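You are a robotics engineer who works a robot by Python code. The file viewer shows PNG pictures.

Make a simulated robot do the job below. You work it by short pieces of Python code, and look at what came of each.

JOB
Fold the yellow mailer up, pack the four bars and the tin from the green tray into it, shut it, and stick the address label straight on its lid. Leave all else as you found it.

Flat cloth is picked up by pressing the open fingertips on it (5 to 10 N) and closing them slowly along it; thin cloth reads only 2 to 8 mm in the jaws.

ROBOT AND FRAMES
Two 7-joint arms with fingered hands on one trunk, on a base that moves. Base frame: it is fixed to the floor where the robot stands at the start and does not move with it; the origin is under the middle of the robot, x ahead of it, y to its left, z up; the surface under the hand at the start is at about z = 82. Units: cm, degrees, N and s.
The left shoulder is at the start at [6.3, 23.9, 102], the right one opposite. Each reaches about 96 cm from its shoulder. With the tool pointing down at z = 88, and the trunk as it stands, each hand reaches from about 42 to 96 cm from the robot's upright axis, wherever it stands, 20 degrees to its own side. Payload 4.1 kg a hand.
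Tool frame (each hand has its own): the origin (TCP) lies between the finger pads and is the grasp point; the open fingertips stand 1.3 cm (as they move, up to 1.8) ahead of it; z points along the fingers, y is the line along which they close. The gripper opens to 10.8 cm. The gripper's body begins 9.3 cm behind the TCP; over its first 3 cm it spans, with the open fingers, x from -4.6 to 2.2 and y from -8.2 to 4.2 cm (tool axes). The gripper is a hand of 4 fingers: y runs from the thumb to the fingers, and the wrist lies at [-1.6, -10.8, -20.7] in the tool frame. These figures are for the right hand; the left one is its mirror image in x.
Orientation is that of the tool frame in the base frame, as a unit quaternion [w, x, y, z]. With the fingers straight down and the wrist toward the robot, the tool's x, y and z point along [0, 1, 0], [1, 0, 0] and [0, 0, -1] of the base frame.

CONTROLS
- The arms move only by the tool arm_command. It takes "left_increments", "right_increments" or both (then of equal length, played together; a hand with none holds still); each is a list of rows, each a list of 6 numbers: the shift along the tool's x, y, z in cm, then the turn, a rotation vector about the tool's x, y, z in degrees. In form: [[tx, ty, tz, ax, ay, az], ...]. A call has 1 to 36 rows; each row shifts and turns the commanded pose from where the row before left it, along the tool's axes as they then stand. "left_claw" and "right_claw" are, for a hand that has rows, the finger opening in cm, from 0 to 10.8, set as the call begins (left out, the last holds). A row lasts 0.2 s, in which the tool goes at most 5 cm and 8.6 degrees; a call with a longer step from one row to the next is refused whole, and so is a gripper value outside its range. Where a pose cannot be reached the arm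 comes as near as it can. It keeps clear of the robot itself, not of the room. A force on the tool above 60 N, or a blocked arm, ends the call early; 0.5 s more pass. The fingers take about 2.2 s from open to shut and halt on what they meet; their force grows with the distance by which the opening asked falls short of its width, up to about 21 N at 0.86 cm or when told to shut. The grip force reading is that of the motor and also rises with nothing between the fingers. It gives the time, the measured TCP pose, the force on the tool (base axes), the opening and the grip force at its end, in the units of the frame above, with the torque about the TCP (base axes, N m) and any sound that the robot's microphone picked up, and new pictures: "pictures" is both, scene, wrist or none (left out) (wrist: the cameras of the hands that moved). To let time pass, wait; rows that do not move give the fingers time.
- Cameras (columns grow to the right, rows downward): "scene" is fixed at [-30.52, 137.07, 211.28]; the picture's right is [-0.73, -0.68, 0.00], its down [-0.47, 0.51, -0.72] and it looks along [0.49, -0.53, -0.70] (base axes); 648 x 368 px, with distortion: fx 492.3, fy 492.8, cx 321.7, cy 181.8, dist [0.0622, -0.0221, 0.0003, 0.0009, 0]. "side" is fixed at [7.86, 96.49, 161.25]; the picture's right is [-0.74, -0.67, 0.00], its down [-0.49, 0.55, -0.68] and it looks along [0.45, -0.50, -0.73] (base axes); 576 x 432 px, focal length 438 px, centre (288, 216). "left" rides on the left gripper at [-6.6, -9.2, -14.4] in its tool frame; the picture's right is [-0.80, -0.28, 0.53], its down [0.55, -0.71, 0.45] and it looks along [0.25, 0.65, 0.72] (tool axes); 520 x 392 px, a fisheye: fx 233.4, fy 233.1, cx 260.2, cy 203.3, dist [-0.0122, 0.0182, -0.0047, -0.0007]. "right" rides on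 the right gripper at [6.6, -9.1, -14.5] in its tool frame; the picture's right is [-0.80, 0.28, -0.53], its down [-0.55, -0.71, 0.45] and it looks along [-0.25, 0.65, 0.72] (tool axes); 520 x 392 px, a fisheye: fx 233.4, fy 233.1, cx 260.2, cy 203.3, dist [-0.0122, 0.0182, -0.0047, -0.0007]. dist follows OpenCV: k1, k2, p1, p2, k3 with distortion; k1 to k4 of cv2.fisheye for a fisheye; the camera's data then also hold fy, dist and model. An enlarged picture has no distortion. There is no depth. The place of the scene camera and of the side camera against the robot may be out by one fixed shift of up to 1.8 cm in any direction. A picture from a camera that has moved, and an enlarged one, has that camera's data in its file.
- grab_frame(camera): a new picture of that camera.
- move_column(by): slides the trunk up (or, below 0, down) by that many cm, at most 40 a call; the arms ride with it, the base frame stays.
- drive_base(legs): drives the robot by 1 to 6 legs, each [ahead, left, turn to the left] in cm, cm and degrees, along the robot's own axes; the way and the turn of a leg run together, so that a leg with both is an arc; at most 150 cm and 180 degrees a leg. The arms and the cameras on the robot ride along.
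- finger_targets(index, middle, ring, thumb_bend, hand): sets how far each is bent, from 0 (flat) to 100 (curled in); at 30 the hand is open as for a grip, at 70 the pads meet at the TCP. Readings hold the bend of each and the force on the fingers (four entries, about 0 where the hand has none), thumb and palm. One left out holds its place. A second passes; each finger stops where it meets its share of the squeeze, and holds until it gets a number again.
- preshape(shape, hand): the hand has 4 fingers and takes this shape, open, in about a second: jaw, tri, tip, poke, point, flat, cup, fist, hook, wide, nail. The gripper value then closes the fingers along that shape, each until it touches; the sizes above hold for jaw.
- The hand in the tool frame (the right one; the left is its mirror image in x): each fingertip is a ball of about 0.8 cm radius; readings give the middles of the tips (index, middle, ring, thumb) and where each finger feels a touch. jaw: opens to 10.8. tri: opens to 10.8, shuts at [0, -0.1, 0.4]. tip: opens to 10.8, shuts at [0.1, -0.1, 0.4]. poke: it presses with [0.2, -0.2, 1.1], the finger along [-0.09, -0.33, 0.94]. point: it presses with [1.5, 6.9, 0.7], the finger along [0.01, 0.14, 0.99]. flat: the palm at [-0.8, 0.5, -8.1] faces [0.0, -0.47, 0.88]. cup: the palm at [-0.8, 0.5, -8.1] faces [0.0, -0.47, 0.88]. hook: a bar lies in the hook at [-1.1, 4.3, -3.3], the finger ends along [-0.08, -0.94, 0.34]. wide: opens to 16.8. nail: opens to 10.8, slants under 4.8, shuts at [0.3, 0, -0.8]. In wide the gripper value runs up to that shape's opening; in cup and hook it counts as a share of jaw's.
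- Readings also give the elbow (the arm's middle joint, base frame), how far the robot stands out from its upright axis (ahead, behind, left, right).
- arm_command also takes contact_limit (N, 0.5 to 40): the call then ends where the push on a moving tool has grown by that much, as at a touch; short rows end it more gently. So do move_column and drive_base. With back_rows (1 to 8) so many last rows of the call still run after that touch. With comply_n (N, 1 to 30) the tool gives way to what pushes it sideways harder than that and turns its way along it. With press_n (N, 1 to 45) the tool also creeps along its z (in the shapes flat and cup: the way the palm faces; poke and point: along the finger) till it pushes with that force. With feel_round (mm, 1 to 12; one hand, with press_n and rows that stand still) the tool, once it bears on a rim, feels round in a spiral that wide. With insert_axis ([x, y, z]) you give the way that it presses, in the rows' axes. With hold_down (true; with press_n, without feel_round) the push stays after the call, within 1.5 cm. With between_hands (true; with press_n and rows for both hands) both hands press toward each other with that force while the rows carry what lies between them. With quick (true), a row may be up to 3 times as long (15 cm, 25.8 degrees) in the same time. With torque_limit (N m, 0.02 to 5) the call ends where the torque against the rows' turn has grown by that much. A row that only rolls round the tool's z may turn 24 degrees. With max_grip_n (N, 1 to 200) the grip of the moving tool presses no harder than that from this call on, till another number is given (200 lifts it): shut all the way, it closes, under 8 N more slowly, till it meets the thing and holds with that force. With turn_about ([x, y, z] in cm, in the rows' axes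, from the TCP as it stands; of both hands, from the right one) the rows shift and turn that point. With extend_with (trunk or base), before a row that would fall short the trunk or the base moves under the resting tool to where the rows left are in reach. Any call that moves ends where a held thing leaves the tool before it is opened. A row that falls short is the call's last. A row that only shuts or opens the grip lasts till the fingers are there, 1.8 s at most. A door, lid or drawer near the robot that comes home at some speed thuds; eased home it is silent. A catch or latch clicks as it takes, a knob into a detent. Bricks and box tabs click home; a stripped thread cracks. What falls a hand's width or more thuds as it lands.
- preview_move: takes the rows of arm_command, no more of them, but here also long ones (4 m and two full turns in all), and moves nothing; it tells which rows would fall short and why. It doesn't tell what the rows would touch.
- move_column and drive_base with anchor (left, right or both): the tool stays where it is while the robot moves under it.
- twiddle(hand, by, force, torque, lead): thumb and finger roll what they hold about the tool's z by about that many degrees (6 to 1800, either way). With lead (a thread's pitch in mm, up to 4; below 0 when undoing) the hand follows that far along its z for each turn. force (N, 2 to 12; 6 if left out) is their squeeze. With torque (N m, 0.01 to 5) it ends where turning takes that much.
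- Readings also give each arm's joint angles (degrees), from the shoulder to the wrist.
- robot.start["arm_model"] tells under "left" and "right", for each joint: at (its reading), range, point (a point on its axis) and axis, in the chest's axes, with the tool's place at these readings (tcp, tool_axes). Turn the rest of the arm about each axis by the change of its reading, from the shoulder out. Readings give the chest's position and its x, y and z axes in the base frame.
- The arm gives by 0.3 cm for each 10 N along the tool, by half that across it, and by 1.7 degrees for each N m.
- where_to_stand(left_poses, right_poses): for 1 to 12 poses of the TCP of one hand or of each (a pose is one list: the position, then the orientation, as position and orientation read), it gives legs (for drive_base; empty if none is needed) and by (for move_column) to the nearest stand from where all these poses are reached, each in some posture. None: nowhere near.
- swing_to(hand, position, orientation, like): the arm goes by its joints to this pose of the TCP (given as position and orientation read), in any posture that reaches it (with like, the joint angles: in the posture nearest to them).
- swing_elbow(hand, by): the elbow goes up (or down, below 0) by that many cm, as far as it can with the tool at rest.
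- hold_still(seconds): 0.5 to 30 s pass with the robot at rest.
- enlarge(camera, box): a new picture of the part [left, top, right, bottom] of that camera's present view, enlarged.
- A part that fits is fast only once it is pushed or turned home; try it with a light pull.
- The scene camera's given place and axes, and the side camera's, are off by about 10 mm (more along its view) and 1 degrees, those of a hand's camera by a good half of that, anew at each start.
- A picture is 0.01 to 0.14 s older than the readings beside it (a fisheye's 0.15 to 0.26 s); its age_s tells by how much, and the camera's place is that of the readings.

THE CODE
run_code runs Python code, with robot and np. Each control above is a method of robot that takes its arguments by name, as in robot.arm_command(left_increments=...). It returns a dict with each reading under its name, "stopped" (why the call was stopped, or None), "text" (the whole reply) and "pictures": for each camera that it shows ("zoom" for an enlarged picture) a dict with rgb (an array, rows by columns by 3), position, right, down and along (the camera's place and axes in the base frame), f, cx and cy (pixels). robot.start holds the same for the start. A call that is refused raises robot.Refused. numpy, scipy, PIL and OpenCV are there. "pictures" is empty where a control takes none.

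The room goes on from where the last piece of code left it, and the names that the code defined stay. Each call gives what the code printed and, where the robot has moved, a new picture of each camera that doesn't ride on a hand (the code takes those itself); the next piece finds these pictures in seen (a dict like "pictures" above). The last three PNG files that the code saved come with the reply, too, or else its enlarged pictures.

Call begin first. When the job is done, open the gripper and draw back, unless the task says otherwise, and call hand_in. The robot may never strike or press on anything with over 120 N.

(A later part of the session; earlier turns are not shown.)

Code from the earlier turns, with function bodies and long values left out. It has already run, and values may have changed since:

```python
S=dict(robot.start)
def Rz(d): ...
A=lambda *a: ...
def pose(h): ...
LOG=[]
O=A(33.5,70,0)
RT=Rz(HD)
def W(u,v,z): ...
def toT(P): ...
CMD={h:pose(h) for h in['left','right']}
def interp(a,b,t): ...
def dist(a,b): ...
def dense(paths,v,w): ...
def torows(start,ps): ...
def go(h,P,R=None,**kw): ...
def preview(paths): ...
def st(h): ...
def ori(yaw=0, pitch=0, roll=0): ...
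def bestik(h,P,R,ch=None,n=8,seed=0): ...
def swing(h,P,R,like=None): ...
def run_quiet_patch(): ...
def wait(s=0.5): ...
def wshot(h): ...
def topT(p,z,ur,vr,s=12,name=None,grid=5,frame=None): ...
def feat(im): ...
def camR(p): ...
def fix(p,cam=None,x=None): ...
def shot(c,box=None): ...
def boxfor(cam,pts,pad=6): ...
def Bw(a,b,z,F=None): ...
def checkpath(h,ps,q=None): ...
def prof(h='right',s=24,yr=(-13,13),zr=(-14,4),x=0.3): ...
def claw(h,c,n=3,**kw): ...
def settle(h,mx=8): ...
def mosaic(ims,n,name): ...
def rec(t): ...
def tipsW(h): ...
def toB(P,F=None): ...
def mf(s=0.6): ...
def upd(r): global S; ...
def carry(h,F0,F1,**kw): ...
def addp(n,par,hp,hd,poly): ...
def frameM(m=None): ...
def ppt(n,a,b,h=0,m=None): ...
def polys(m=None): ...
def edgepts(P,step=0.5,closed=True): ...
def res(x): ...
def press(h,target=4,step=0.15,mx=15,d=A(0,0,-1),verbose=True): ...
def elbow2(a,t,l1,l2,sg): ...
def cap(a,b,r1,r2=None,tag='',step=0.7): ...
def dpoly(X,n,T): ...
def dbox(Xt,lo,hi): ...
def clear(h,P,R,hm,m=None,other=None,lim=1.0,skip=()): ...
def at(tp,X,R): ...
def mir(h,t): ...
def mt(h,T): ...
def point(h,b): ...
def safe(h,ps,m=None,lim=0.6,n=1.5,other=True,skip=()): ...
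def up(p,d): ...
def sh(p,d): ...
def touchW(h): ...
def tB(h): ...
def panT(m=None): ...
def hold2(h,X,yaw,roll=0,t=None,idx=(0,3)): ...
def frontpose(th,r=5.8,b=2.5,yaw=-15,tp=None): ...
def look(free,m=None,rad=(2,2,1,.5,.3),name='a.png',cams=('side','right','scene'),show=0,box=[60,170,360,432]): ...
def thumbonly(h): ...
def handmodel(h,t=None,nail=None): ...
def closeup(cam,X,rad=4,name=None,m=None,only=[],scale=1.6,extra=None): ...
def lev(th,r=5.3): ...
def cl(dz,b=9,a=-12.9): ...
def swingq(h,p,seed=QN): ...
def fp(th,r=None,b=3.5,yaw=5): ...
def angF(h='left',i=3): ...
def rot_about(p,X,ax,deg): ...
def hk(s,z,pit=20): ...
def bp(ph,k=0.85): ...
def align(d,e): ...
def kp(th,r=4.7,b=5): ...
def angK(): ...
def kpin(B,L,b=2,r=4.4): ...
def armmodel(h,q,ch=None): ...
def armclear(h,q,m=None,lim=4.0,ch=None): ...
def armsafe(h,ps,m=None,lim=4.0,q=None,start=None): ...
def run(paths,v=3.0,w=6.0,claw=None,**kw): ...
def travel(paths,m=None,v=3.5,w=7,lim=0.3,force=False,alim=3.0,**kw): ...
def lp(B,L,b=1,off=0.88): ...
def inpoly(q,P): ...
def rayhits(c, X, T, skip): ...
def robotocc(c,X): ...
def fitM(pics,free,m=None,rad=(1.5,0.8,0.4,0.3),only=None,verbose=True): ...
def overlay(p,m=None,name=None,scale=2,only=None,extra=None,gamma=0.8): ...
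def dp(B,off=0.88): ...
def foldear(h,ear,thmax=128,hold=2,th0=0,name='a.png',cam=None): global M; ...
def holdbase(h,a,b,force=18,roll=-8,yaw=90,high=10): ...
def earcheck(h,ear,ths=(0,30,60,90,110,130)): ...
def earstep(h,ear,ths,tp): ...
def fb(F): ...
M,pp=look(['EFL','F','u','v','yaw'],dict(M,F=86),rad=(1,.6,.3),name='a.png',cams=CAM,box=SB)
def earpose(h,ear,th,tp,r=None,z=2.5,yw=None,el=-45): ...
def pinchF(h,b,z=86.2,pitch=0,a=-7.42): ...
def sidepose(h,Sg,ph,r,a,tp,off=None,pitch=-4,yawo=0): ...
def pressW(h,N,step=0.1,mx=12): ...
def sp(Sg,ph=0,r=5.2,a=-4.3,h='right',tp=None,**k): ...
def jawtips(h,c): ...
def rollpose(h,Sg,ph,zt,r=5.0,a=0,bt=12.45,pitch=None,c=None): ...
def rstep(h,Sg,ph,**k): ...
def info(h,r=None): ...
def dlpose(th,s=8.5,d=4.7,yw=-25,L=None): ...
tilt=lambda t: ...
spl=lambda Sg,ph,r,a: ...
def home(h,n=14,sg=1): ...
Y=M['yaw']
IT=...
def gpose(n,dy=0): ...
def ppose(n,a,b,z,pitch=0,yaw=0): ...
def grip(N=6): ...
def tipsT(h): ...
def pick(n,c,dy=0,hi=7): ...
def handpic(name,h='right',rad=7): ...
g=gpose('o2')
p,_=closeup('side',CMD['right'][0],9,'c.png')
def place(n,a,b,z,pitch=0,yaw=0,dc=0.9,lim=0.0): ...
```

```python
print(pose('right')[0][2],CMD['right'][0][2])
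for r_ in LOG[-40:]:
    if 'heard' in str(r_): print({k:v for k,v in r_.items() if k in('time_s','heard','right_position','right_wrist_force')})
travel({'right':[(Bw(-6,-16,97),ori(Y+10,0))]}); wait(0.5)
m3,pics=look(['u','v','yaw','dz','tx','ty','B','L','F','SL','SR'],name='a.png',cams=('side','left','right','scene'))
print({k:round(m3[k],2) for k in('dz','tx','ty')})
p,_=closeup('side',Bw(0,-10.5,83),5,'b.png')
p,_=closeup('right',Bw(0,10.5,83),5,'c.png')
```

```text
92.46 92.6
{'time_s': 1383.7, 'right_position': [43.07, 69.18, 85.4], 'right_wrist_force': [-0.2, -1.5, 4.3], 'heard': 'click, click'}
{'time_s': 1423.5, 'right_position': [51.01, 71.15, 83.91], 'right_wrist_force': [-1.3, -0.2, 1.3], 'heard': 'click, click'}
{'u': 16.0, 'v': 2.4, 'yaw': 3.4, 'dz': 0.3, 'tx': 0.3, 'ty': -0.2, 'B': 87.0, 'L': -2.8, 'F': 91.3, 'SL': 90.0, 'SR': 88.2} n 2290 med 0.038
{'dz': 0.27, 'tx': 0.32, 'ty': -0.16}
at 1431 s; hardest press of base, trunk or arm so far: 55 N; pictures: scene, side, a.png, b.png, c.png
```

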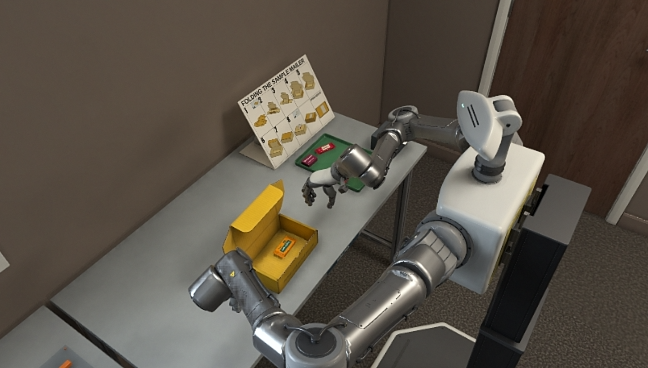

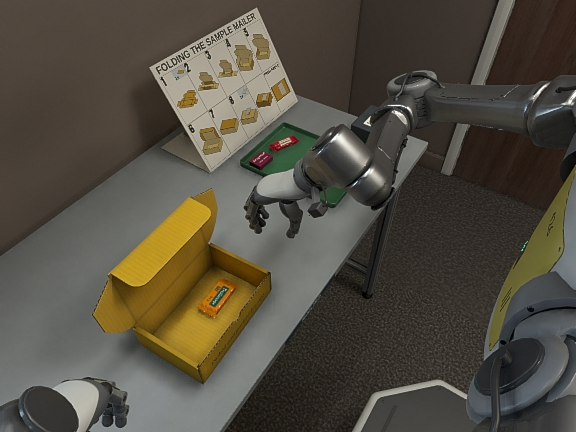

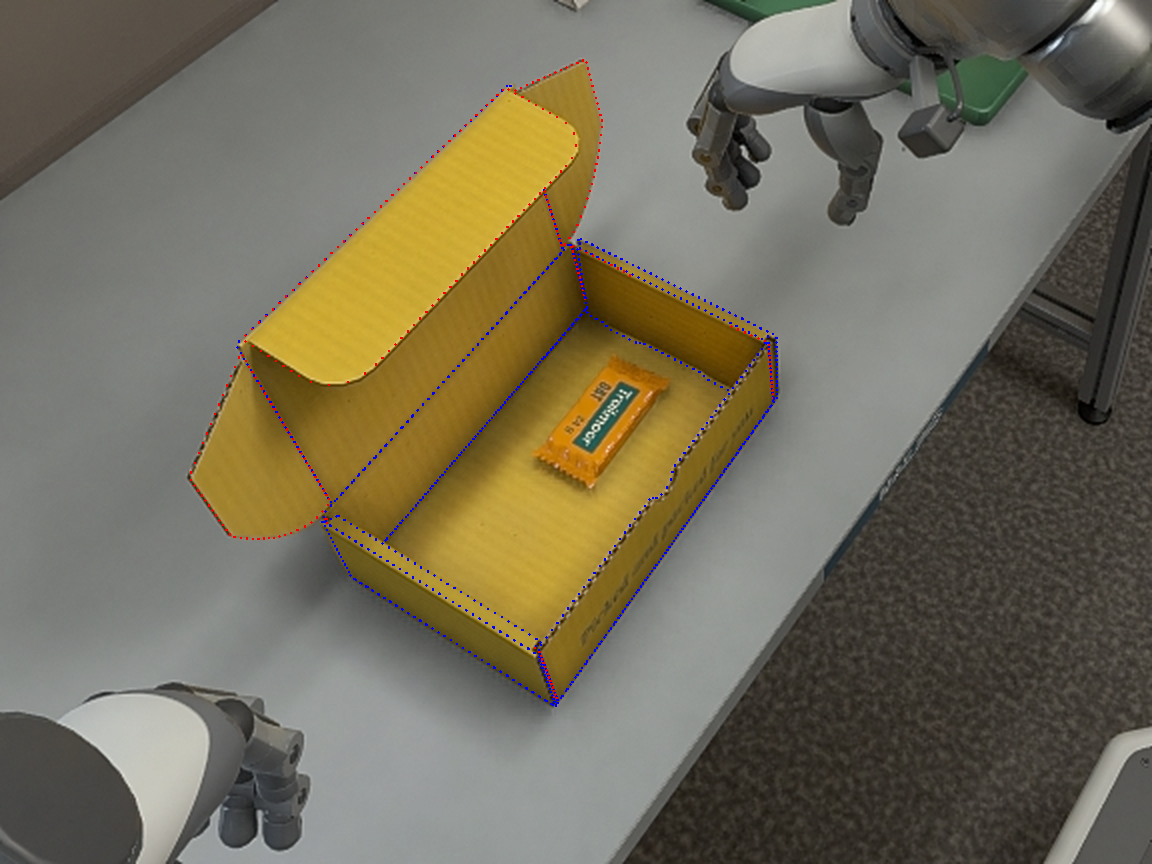

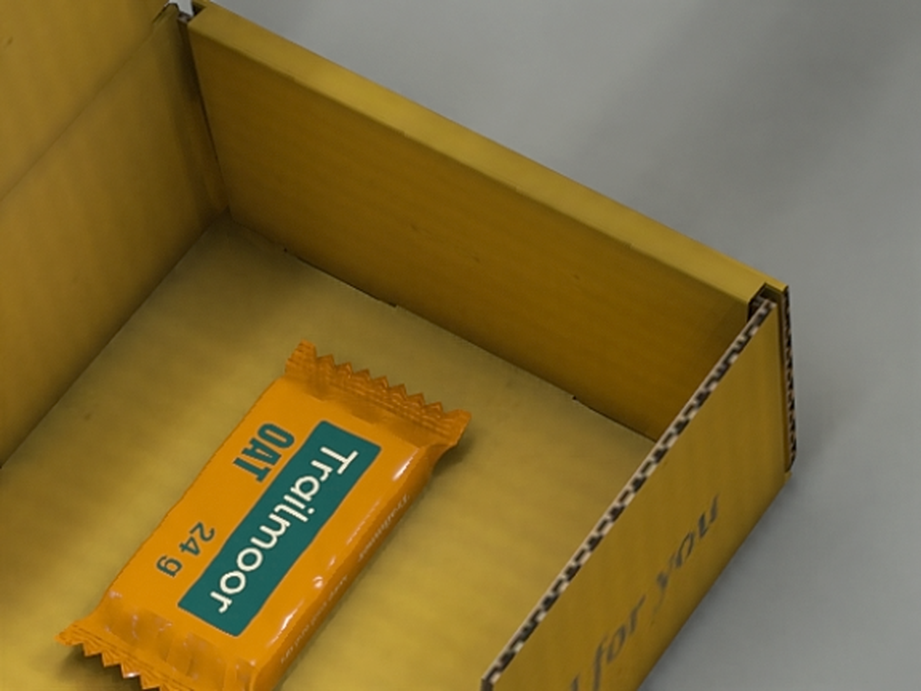

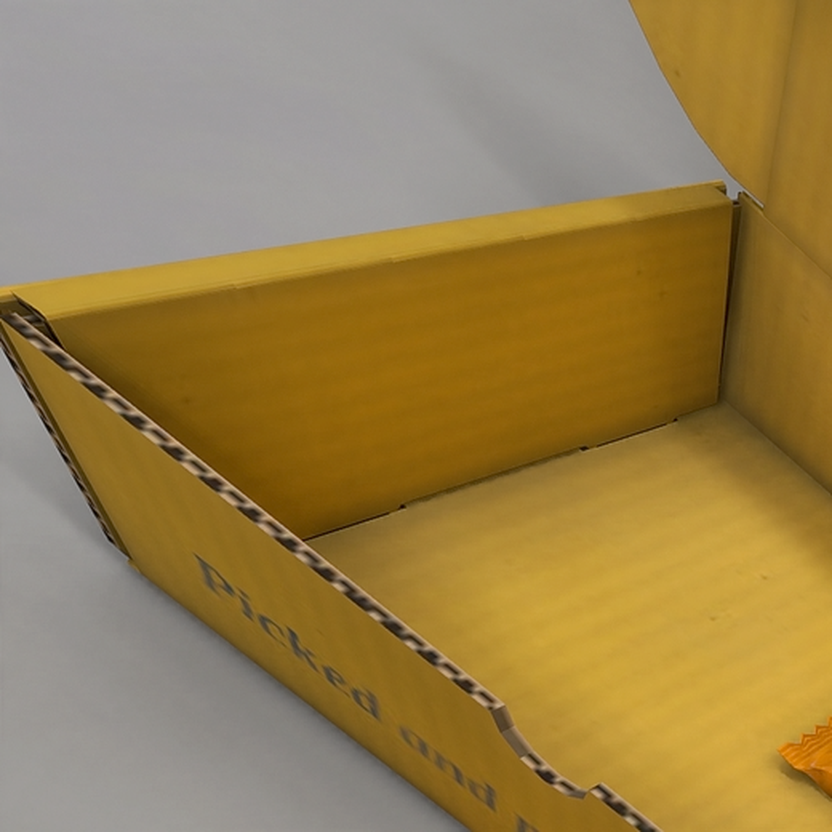

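```python
M.update({k:m3[k] for k in('u','v','yaw','dz','B','L','F','SL','SR')}); BF=frameM(); Y=M['yaw']
IT['tin']['z']=83.8
travel({'right':[(W(24,-36,96),ori(0,0))]})
g=pick('tin',4.9,dy=-0.35)
handpic('a.png'); p,_=closeup('side',g[0],7,'b.png')
```

```text
above [0.1, 0.1, 0.1, 0.0, 0.0, 0.0]
down [0.0, 2.3, 0.1, 0.0, 0.0, 0.0] [[38.3, -40.86, 83.42], [38.12, -42.76, 83.59], [38.29, -44.51, 84.08], [31.91, -41.8, 83.61]]
at 1438 s; hardest press of base, trunk or arm so far: 55 N; pictures: scene, side, a.png, b.png
```

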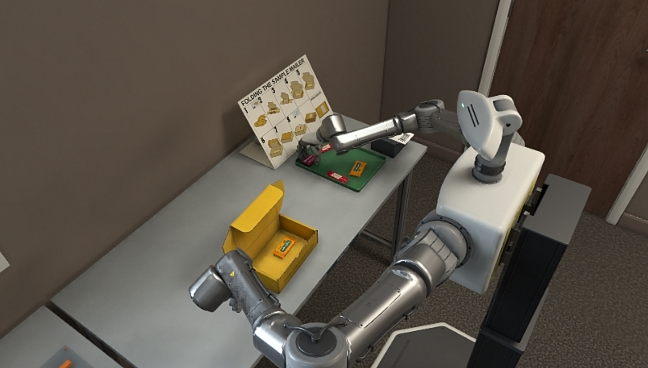

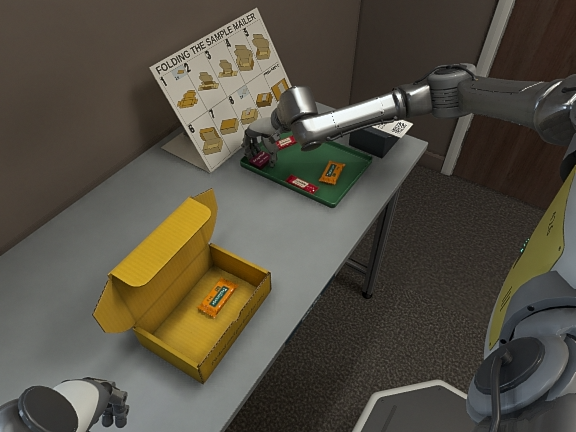

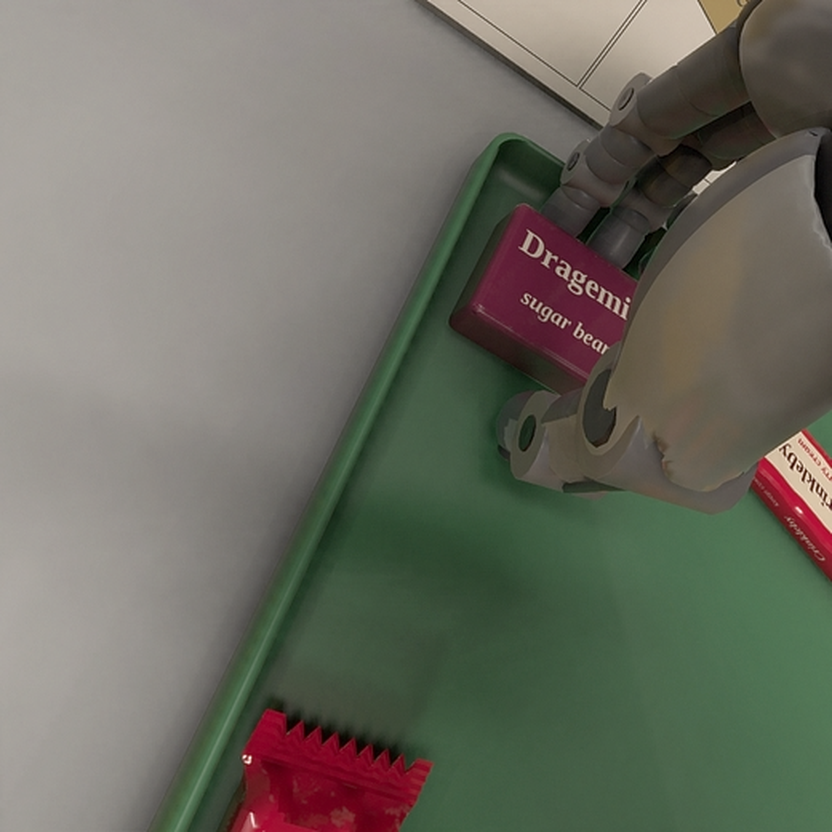

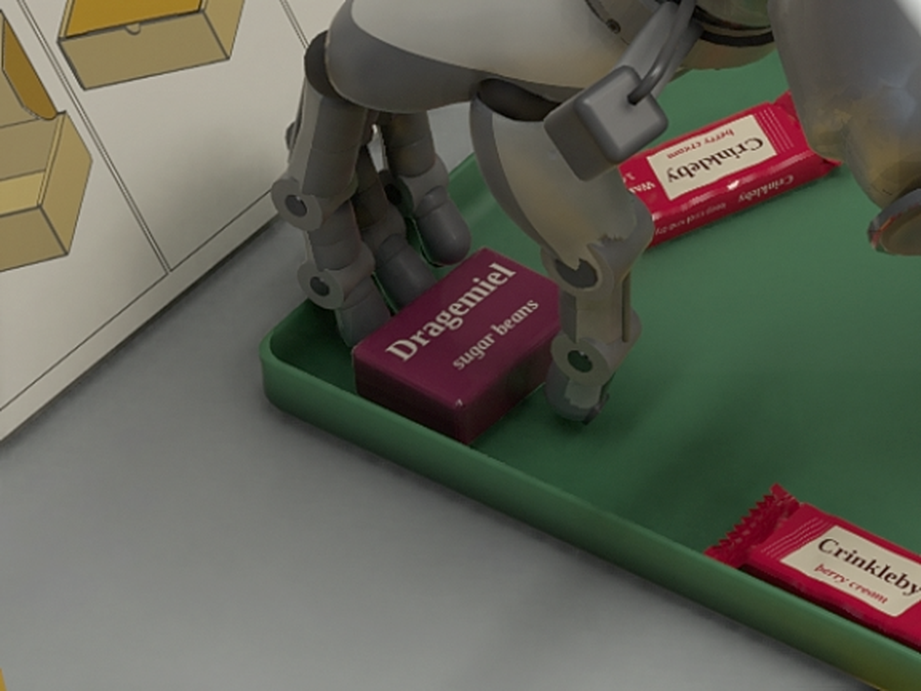

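```python
g=sh(g,RT@A(-0.3,0,0)); run({'right':[g]},v=0.3); print(S['right_finger forces'])
grip(7)
run({'right':[up(g,1.0)]},v=0.4); run({'right':[up(g,5)]},v=1.5); print(S['right_opening'],S['right_finger forces'],mf()['right'])
handpic('b.png')
assert 3.3<S['right_opening']<4.3 and S['right_finger forces'][4]>3
place('tin',1.1,-4.2,85.15)
m2,pics=look([],name='a.png',cams=('side',))
```

```text
[0.1, 2.5, 0.0, 0.1, 0.1, 0.0]
grip 3.5 [3.4, 2.0, 1.0, 0.0, 6.5, 0.1] [0.0, 0.2, -0.4]
3.5 [3.4, 1.9, 0.9, 0.1, 6.3, 0.0] [ 0.17 -0.15 -0.54]
held 3.53 [3.4, 1.9, 1.5, 0.0, 6.8, 0.0]
0.7 [ 0.22 -0.19 -0.24] [3.5, 2.1, 1.1, 0.0, 6.6, 0.0]
0.35 [-0.24 -0.12 -0.41] [3.5, 2.1, 1.1, 0.1, 6.4, 0.1]
0.15 [ 0.01  0.08 -0.8 ] [3.4, 2.2, 1.1, 0.1, 6.4, 0.1]
0 [0.47 0.48 0.26] [3.5, 1.9, 1.1, 0.0, 6.7, 0.1]
open 4.33 [0.1, 0.0, 0.1, 0.0, 0.0, 0.1]
at 1459 s; hardest press of base, trunk or arm so far: 55 N; pictures: scene, side, b.png, a.png
```

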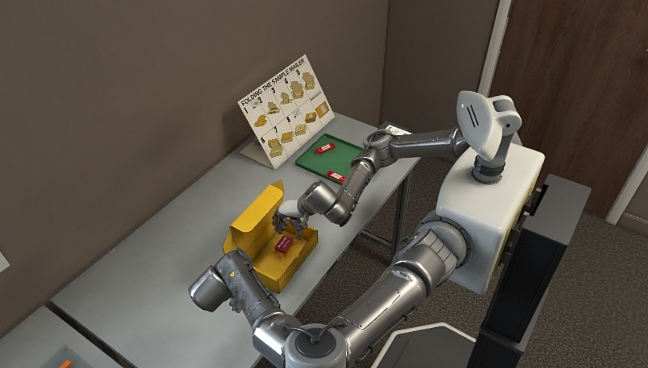

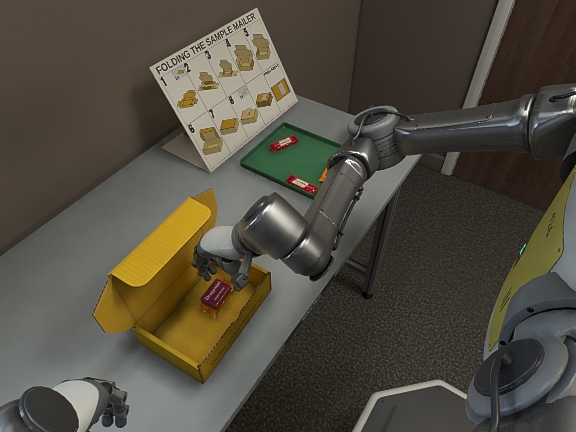

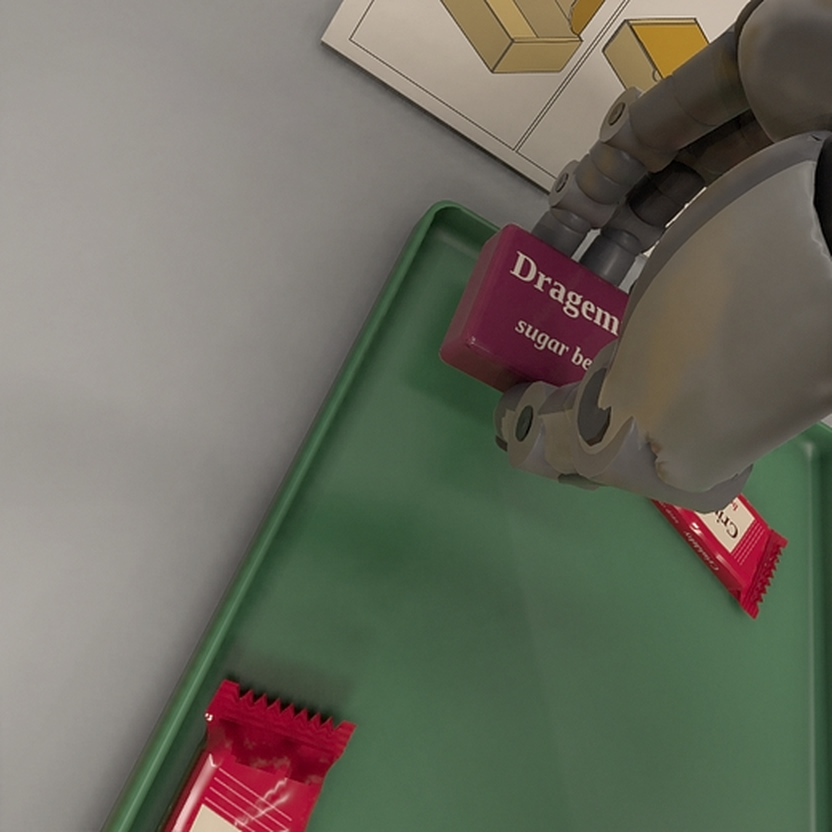

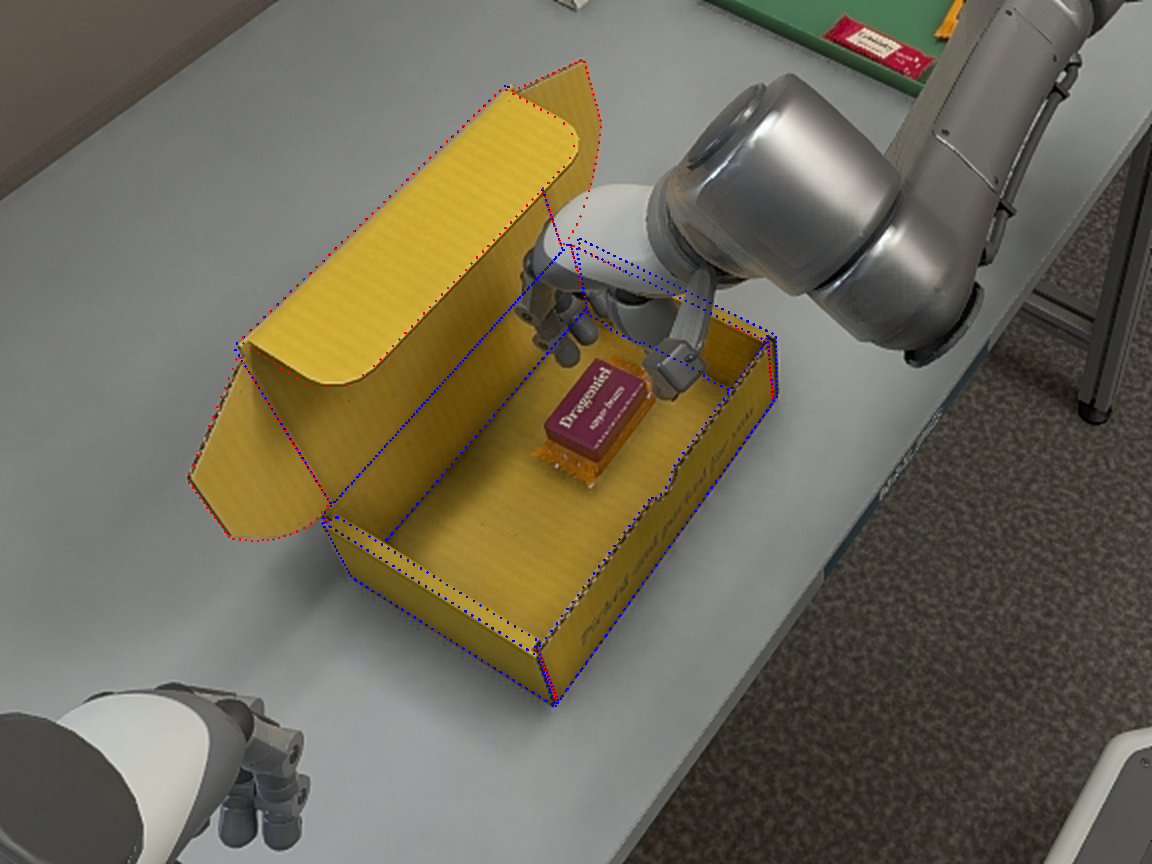

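```python
def totray():
    travel({'right':[(Bw(-3,-20,94),ori(Y,0)),(W(22,-38,93),ori(0,0))]})
def lift(g,lo,hi):
    run({'right':[up(g,1.0)]},v=0.4); run({'right':[up(g,5)]},v=1.5); print(S['right_opening'],S['right_finger forces'],mf()['right'])
    handpic('b.png')
    assert lo<S['right_opening']<hi and S['right_finger forces'][4]>3
totray(); IT['r2']['z']=83.55
g=pick('r2',4.2); grip(6); lift(g,1.8,3.2)
place('r2',2.1,4.55,83.7,dc=0.7,lim=-0.2)
m2,pics=look([],name='a.png',cams=('side',))
```

```text
above [0.0, 0.1, 0.0, 0.1, 0.1, 0.1]
down [0.1, 0.0, 0.1, 0.1, 2.7, 0.0] [[37.43, -51.48, 83.3], [36.85, -53.1, 83.32], [36.04, -54.95, 83.71], [31.82, -50.22, 83.31]]
grip 2.27 [3.9, 1.7, 1.4, 0.0, 9.0, 0.0] [0.1, -0.1, 3.5]
2.27 [3.6, 1.6, 1.0, 0.0, 6.4, 0.1] [ 0.23 -0.21 -0.31]
held 2.26 [3.7, 1.8, 0.6, 0.0, 5.8, 0.0]
0.7 [-0.02 -0.11  0.12] [3.5, 1.9, 0.5, 0.0, 5.7, 0.0]
0.35 [-0.18  0.42 -0.71] [3.5, 2.4, 0.4, 0.0, 5.7, 0.0]
0.15 [-0.44 -0.14  1.22] [3.2, 3.0, 0.9, 0.0, 5.9, 0.0]
open 3.11 [0.1, 0.2, 0.1, 0.1, 0.1, 0.0]
NOT CLEAR right {'B:mid': -0.5} {}
Traceback (most recent call last):
  File "code147", line 9, in <module>
    place('r2',2.1,4.55,83.7,dc=0.7,lim=-0.2)
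    ~~~~~^^^^^^^^^^^^^^^^^^^^^^^^^^^^^^^^^^^^
  File "code143", line 12, in place
    travel({'right':[up(p1,2.5),ppose(n,-1.0,b,89,0,yaw),hi]},v=1.5,lim=-0.5)
    ~~~~~~^^^^^^^^^^^^^^^^^^^^^^^^^^^^^^^^^^^^^^^^^^^^^^^^^^^^^^^^^^^^^^^^^^^
  File "code65", line 49, in travel
    if not force or any(k.split(':')[0] in OBS for k in s2): raise RuntimeError('not clear')
                                                             ^^^^^^^^^^^^^^^^^^^^^^^^^^^^^^^
RuntimeError: not clear
at 1490 s; hardest press of base, trunk or arm so far: 55 N; pictures: scene, side, b.png
```

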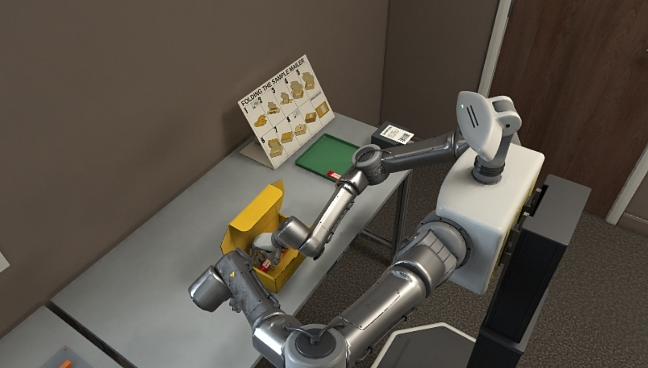

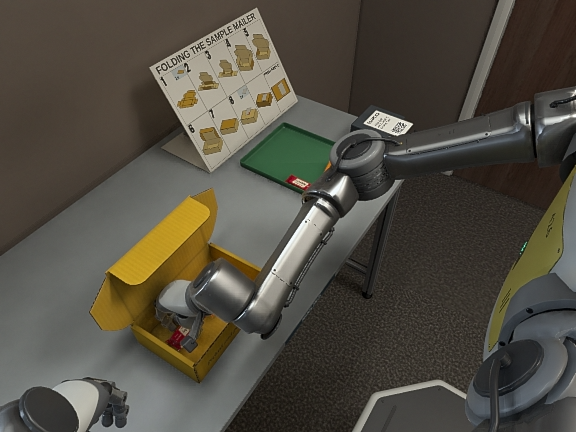

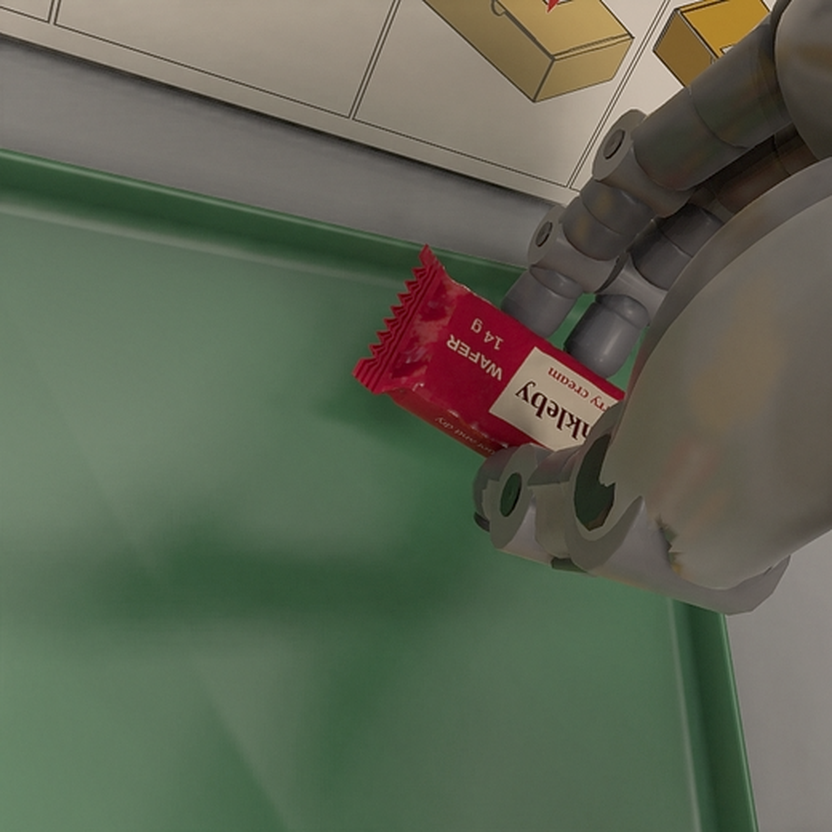

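```python
p1=CMD['right']
run({'right':[sh(p1,BF[1]@A(-0.2,0,1.0)),sh(p1,BF[1]@A(-0.6,0,2.4))]},v=0.7)
travel({'right':[ppose('r2',-1,4.5,89),ppose('r2',-2,4.5,92.6),ppose('r2',-2.5,-8,93)]},v=2,lim=-0.2)
m2,pics=look(['u','v','yaw','B','L'],name='a.png',cams=('side','right','scene')); M.update(m2); BF=frameM(); Y=M['yaw']
topT(pics[0],83.6,(-9,9),(-13,13),30,'b.png',grid=2,frame=BF)
totray()
travel({'right':[(W(29,-48,95),ori(0,0))]}); wait(0.5)
p=shot('right',boxfor('right',[W(u,v,83) for u in(9,36) for v in(-54,-36)],1)); topT(p,83.6,(6,46),(-65,-33),22,'c.png');
```

```text
{'u': 16.4, 'v': 2.5, 'yaw': 1.9, 'B': 86.6, 'L': -2.0} n 1490 med 0.052
at 1498 s; hardest press of base, trunk or arm so far: 55 N; pictures: scene, side, a.png, b.png, c.png
```

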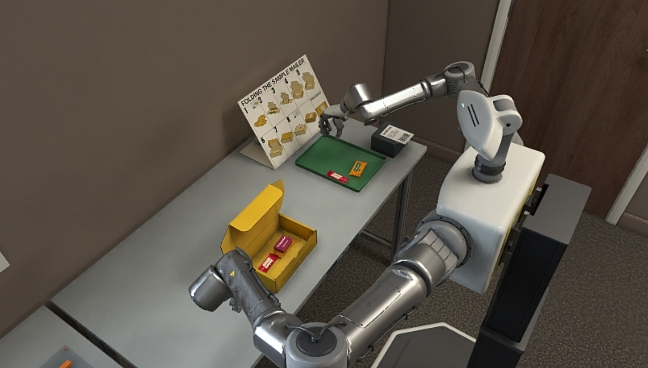

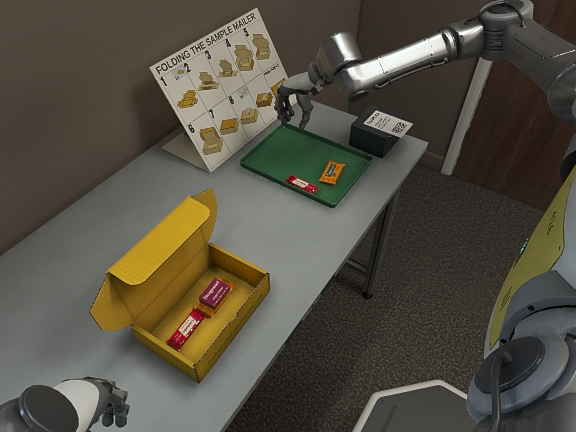

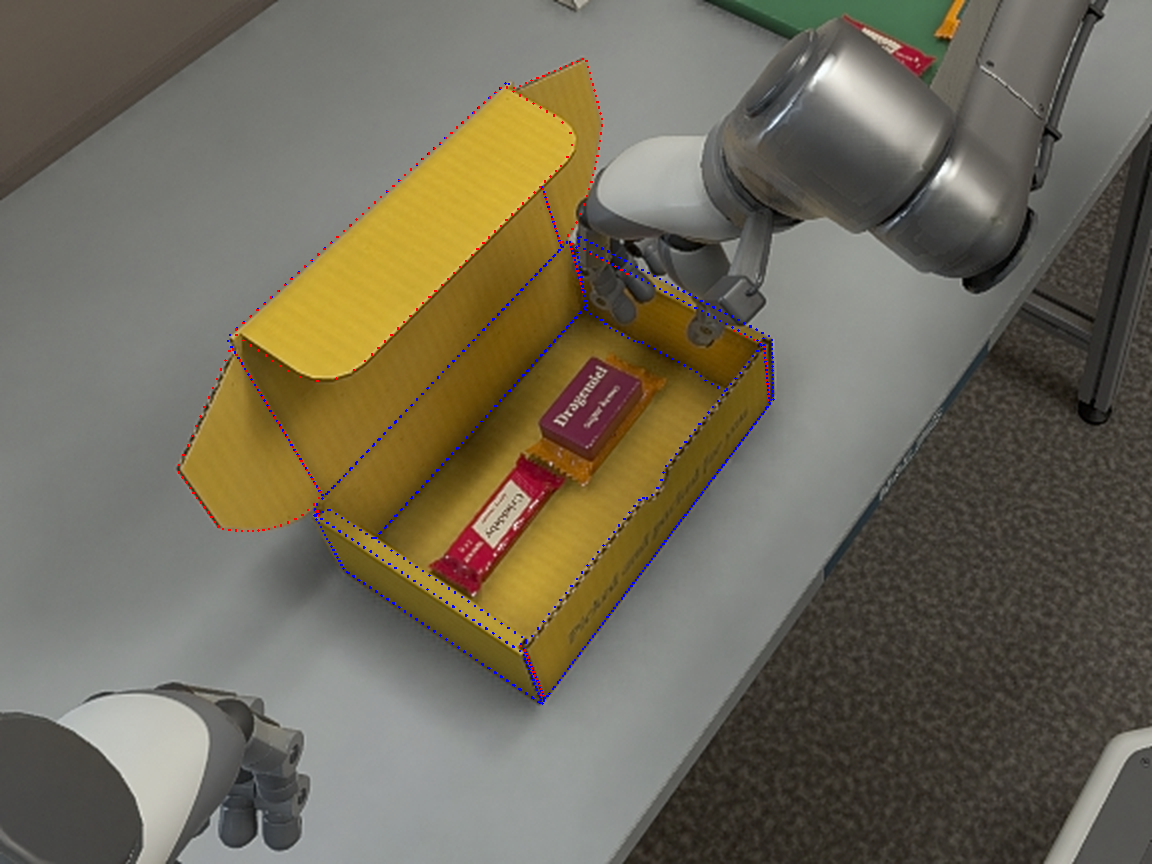

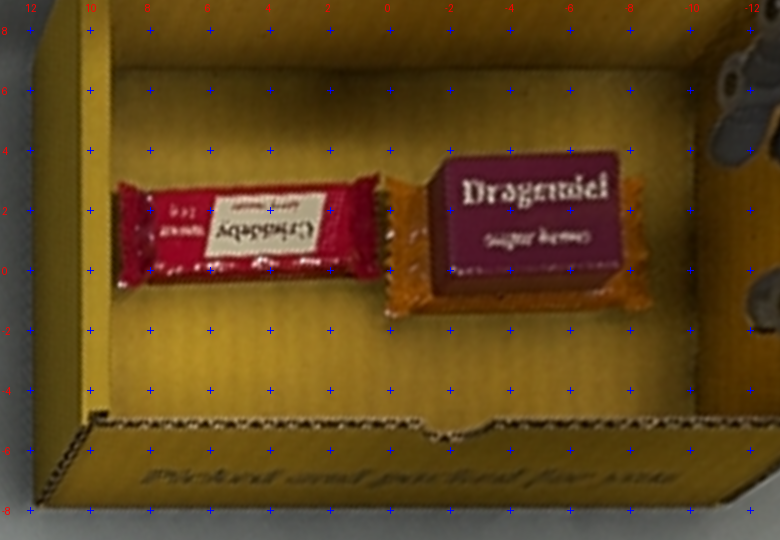

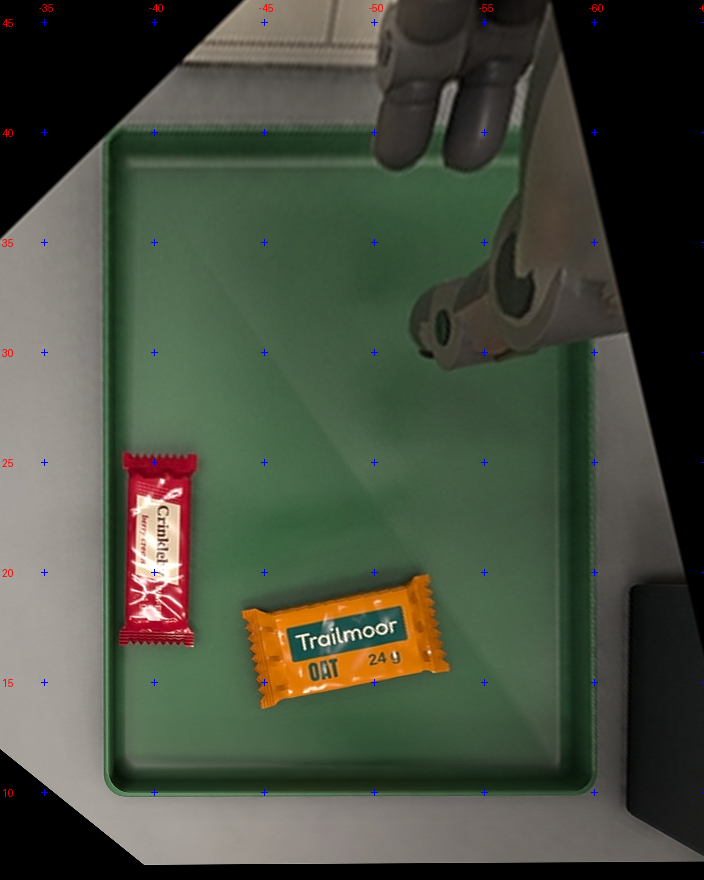

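```python
IT['r1'].update(u=21.05,v=-40.2,dx=-0.15,z=83.68)
g=pick('r1',10.2); handpic('a.png',rad=8)
grip(5); handpic('b.png',rad=8)
p,_=closeup('side',g[0],8,'c.png')
```

```text
above [0.1, 0.0, 0.0, 0.1, 0.0, 0.0]
down [0.0, 0.1, 0.0, 0.1, 0.0, 0.0] [[27.11, -39.4, 83.3], [26.82, -41.23, 83.34], [27.07, -42.96, 83.73], [15.18, -40.99, 83.47]]
grip 8.47 [2.2, 2.4, 0.0, 0.0, 4.2, 0.1] [1.3, -0.9, 1.0]
at 1507 s; hardest press of base, trunk or arm so far: 55 N; pictures: scene, side, a.png, b.png, c.png
```

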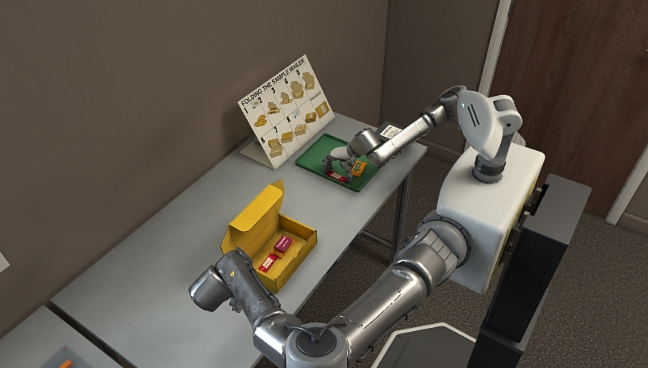

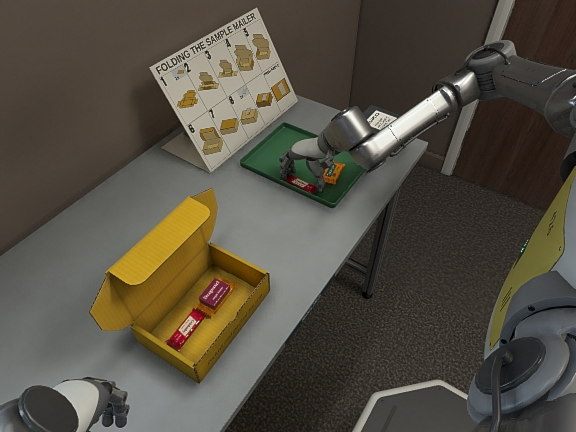

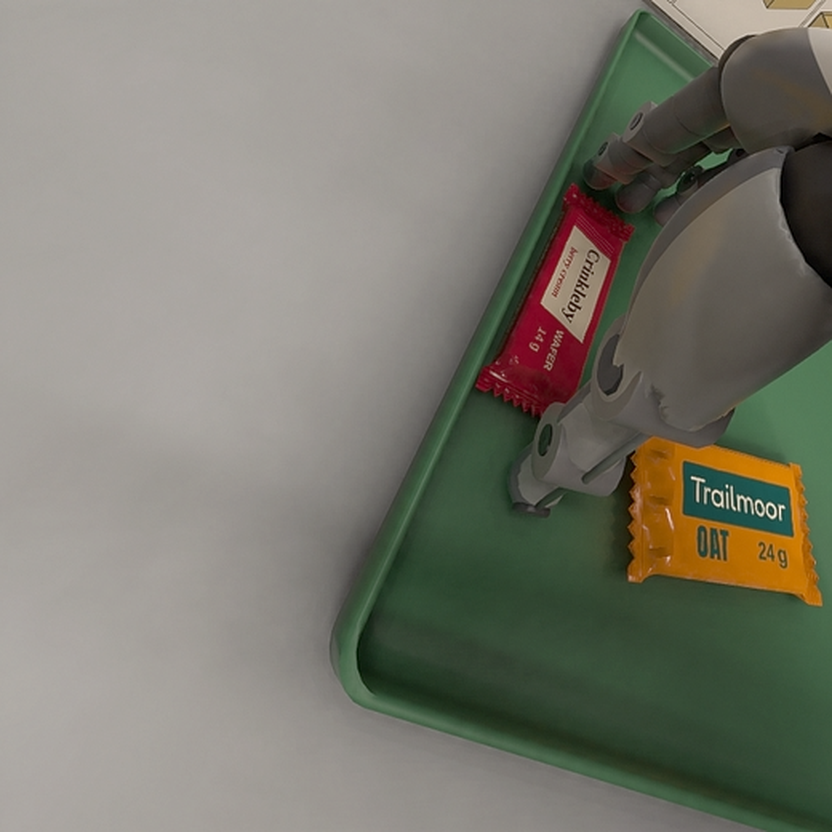

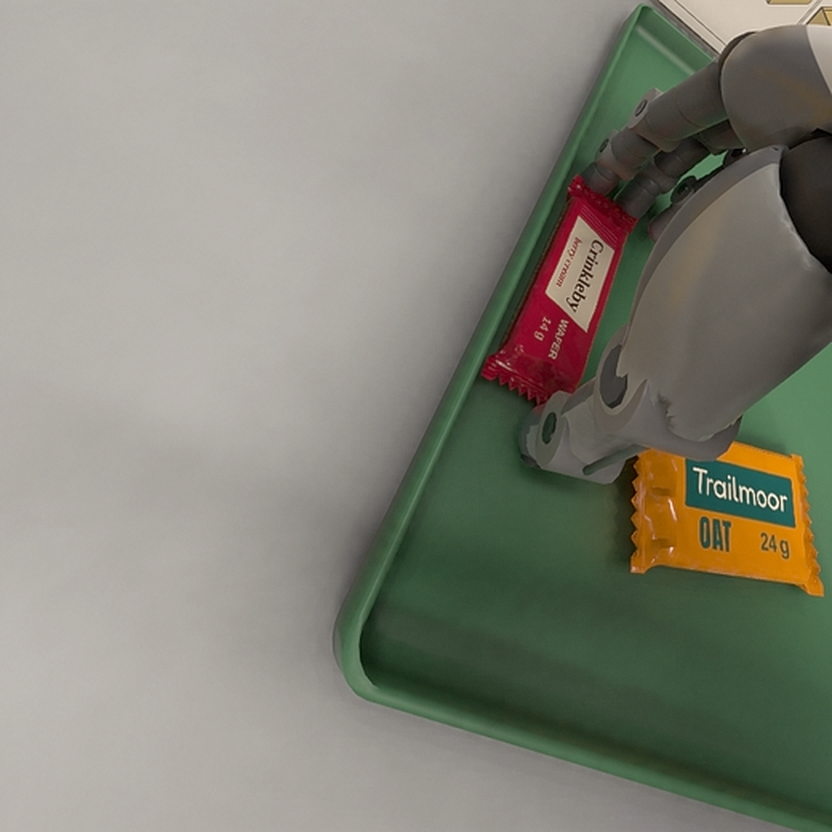

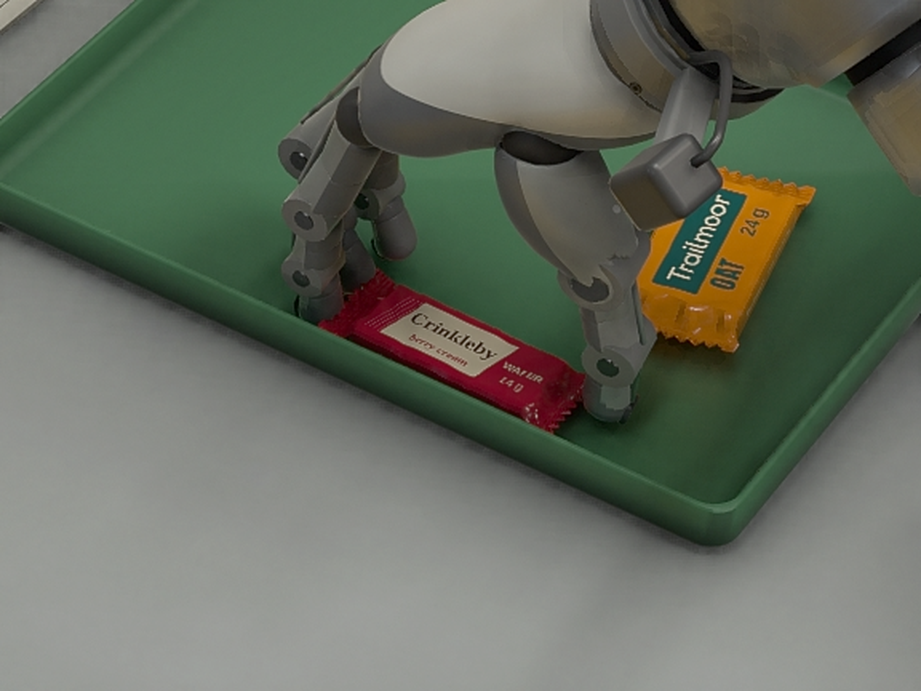

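```python
g1=(W(26.5,-41.5,84.1),ori(0,0)); g2=(W(29,-48,84.1),ori(65,0))
travel({'right':[up(g,0.4),g1,g2]},m=False,v=1.2,w=4,lim=0.0); print(S['right_opening'],S['right_finger forces'])
run({'right':[up(g2,-0.4)]},v=0.2); claw('right',10.0); settle('right')
travel({'right':[up(g2,5),(W(31,-52,93),ori(-15,0))]},lim=-0.1); claw('right',4.2); wait(0.5)
p=shot('right',boxfor('right',[W(u,v,83) for u in(9,36) for v in(-56,-38)],1)); topT(p,83.6,(6,46),(-65,-33),22,'a.png')
p=shot('side',[220,100,400,230]); topT(p,83.6,(6,46),(-65,-33),22,'b.png');
```

```text
8.53 [2.1, 2.3, 0.0, 0.0, 3.9, 0.1]
at 1522 s; hardest press of base, trunk or arm so far: 55 N; pictures: scene, side, a.png, b.png
```

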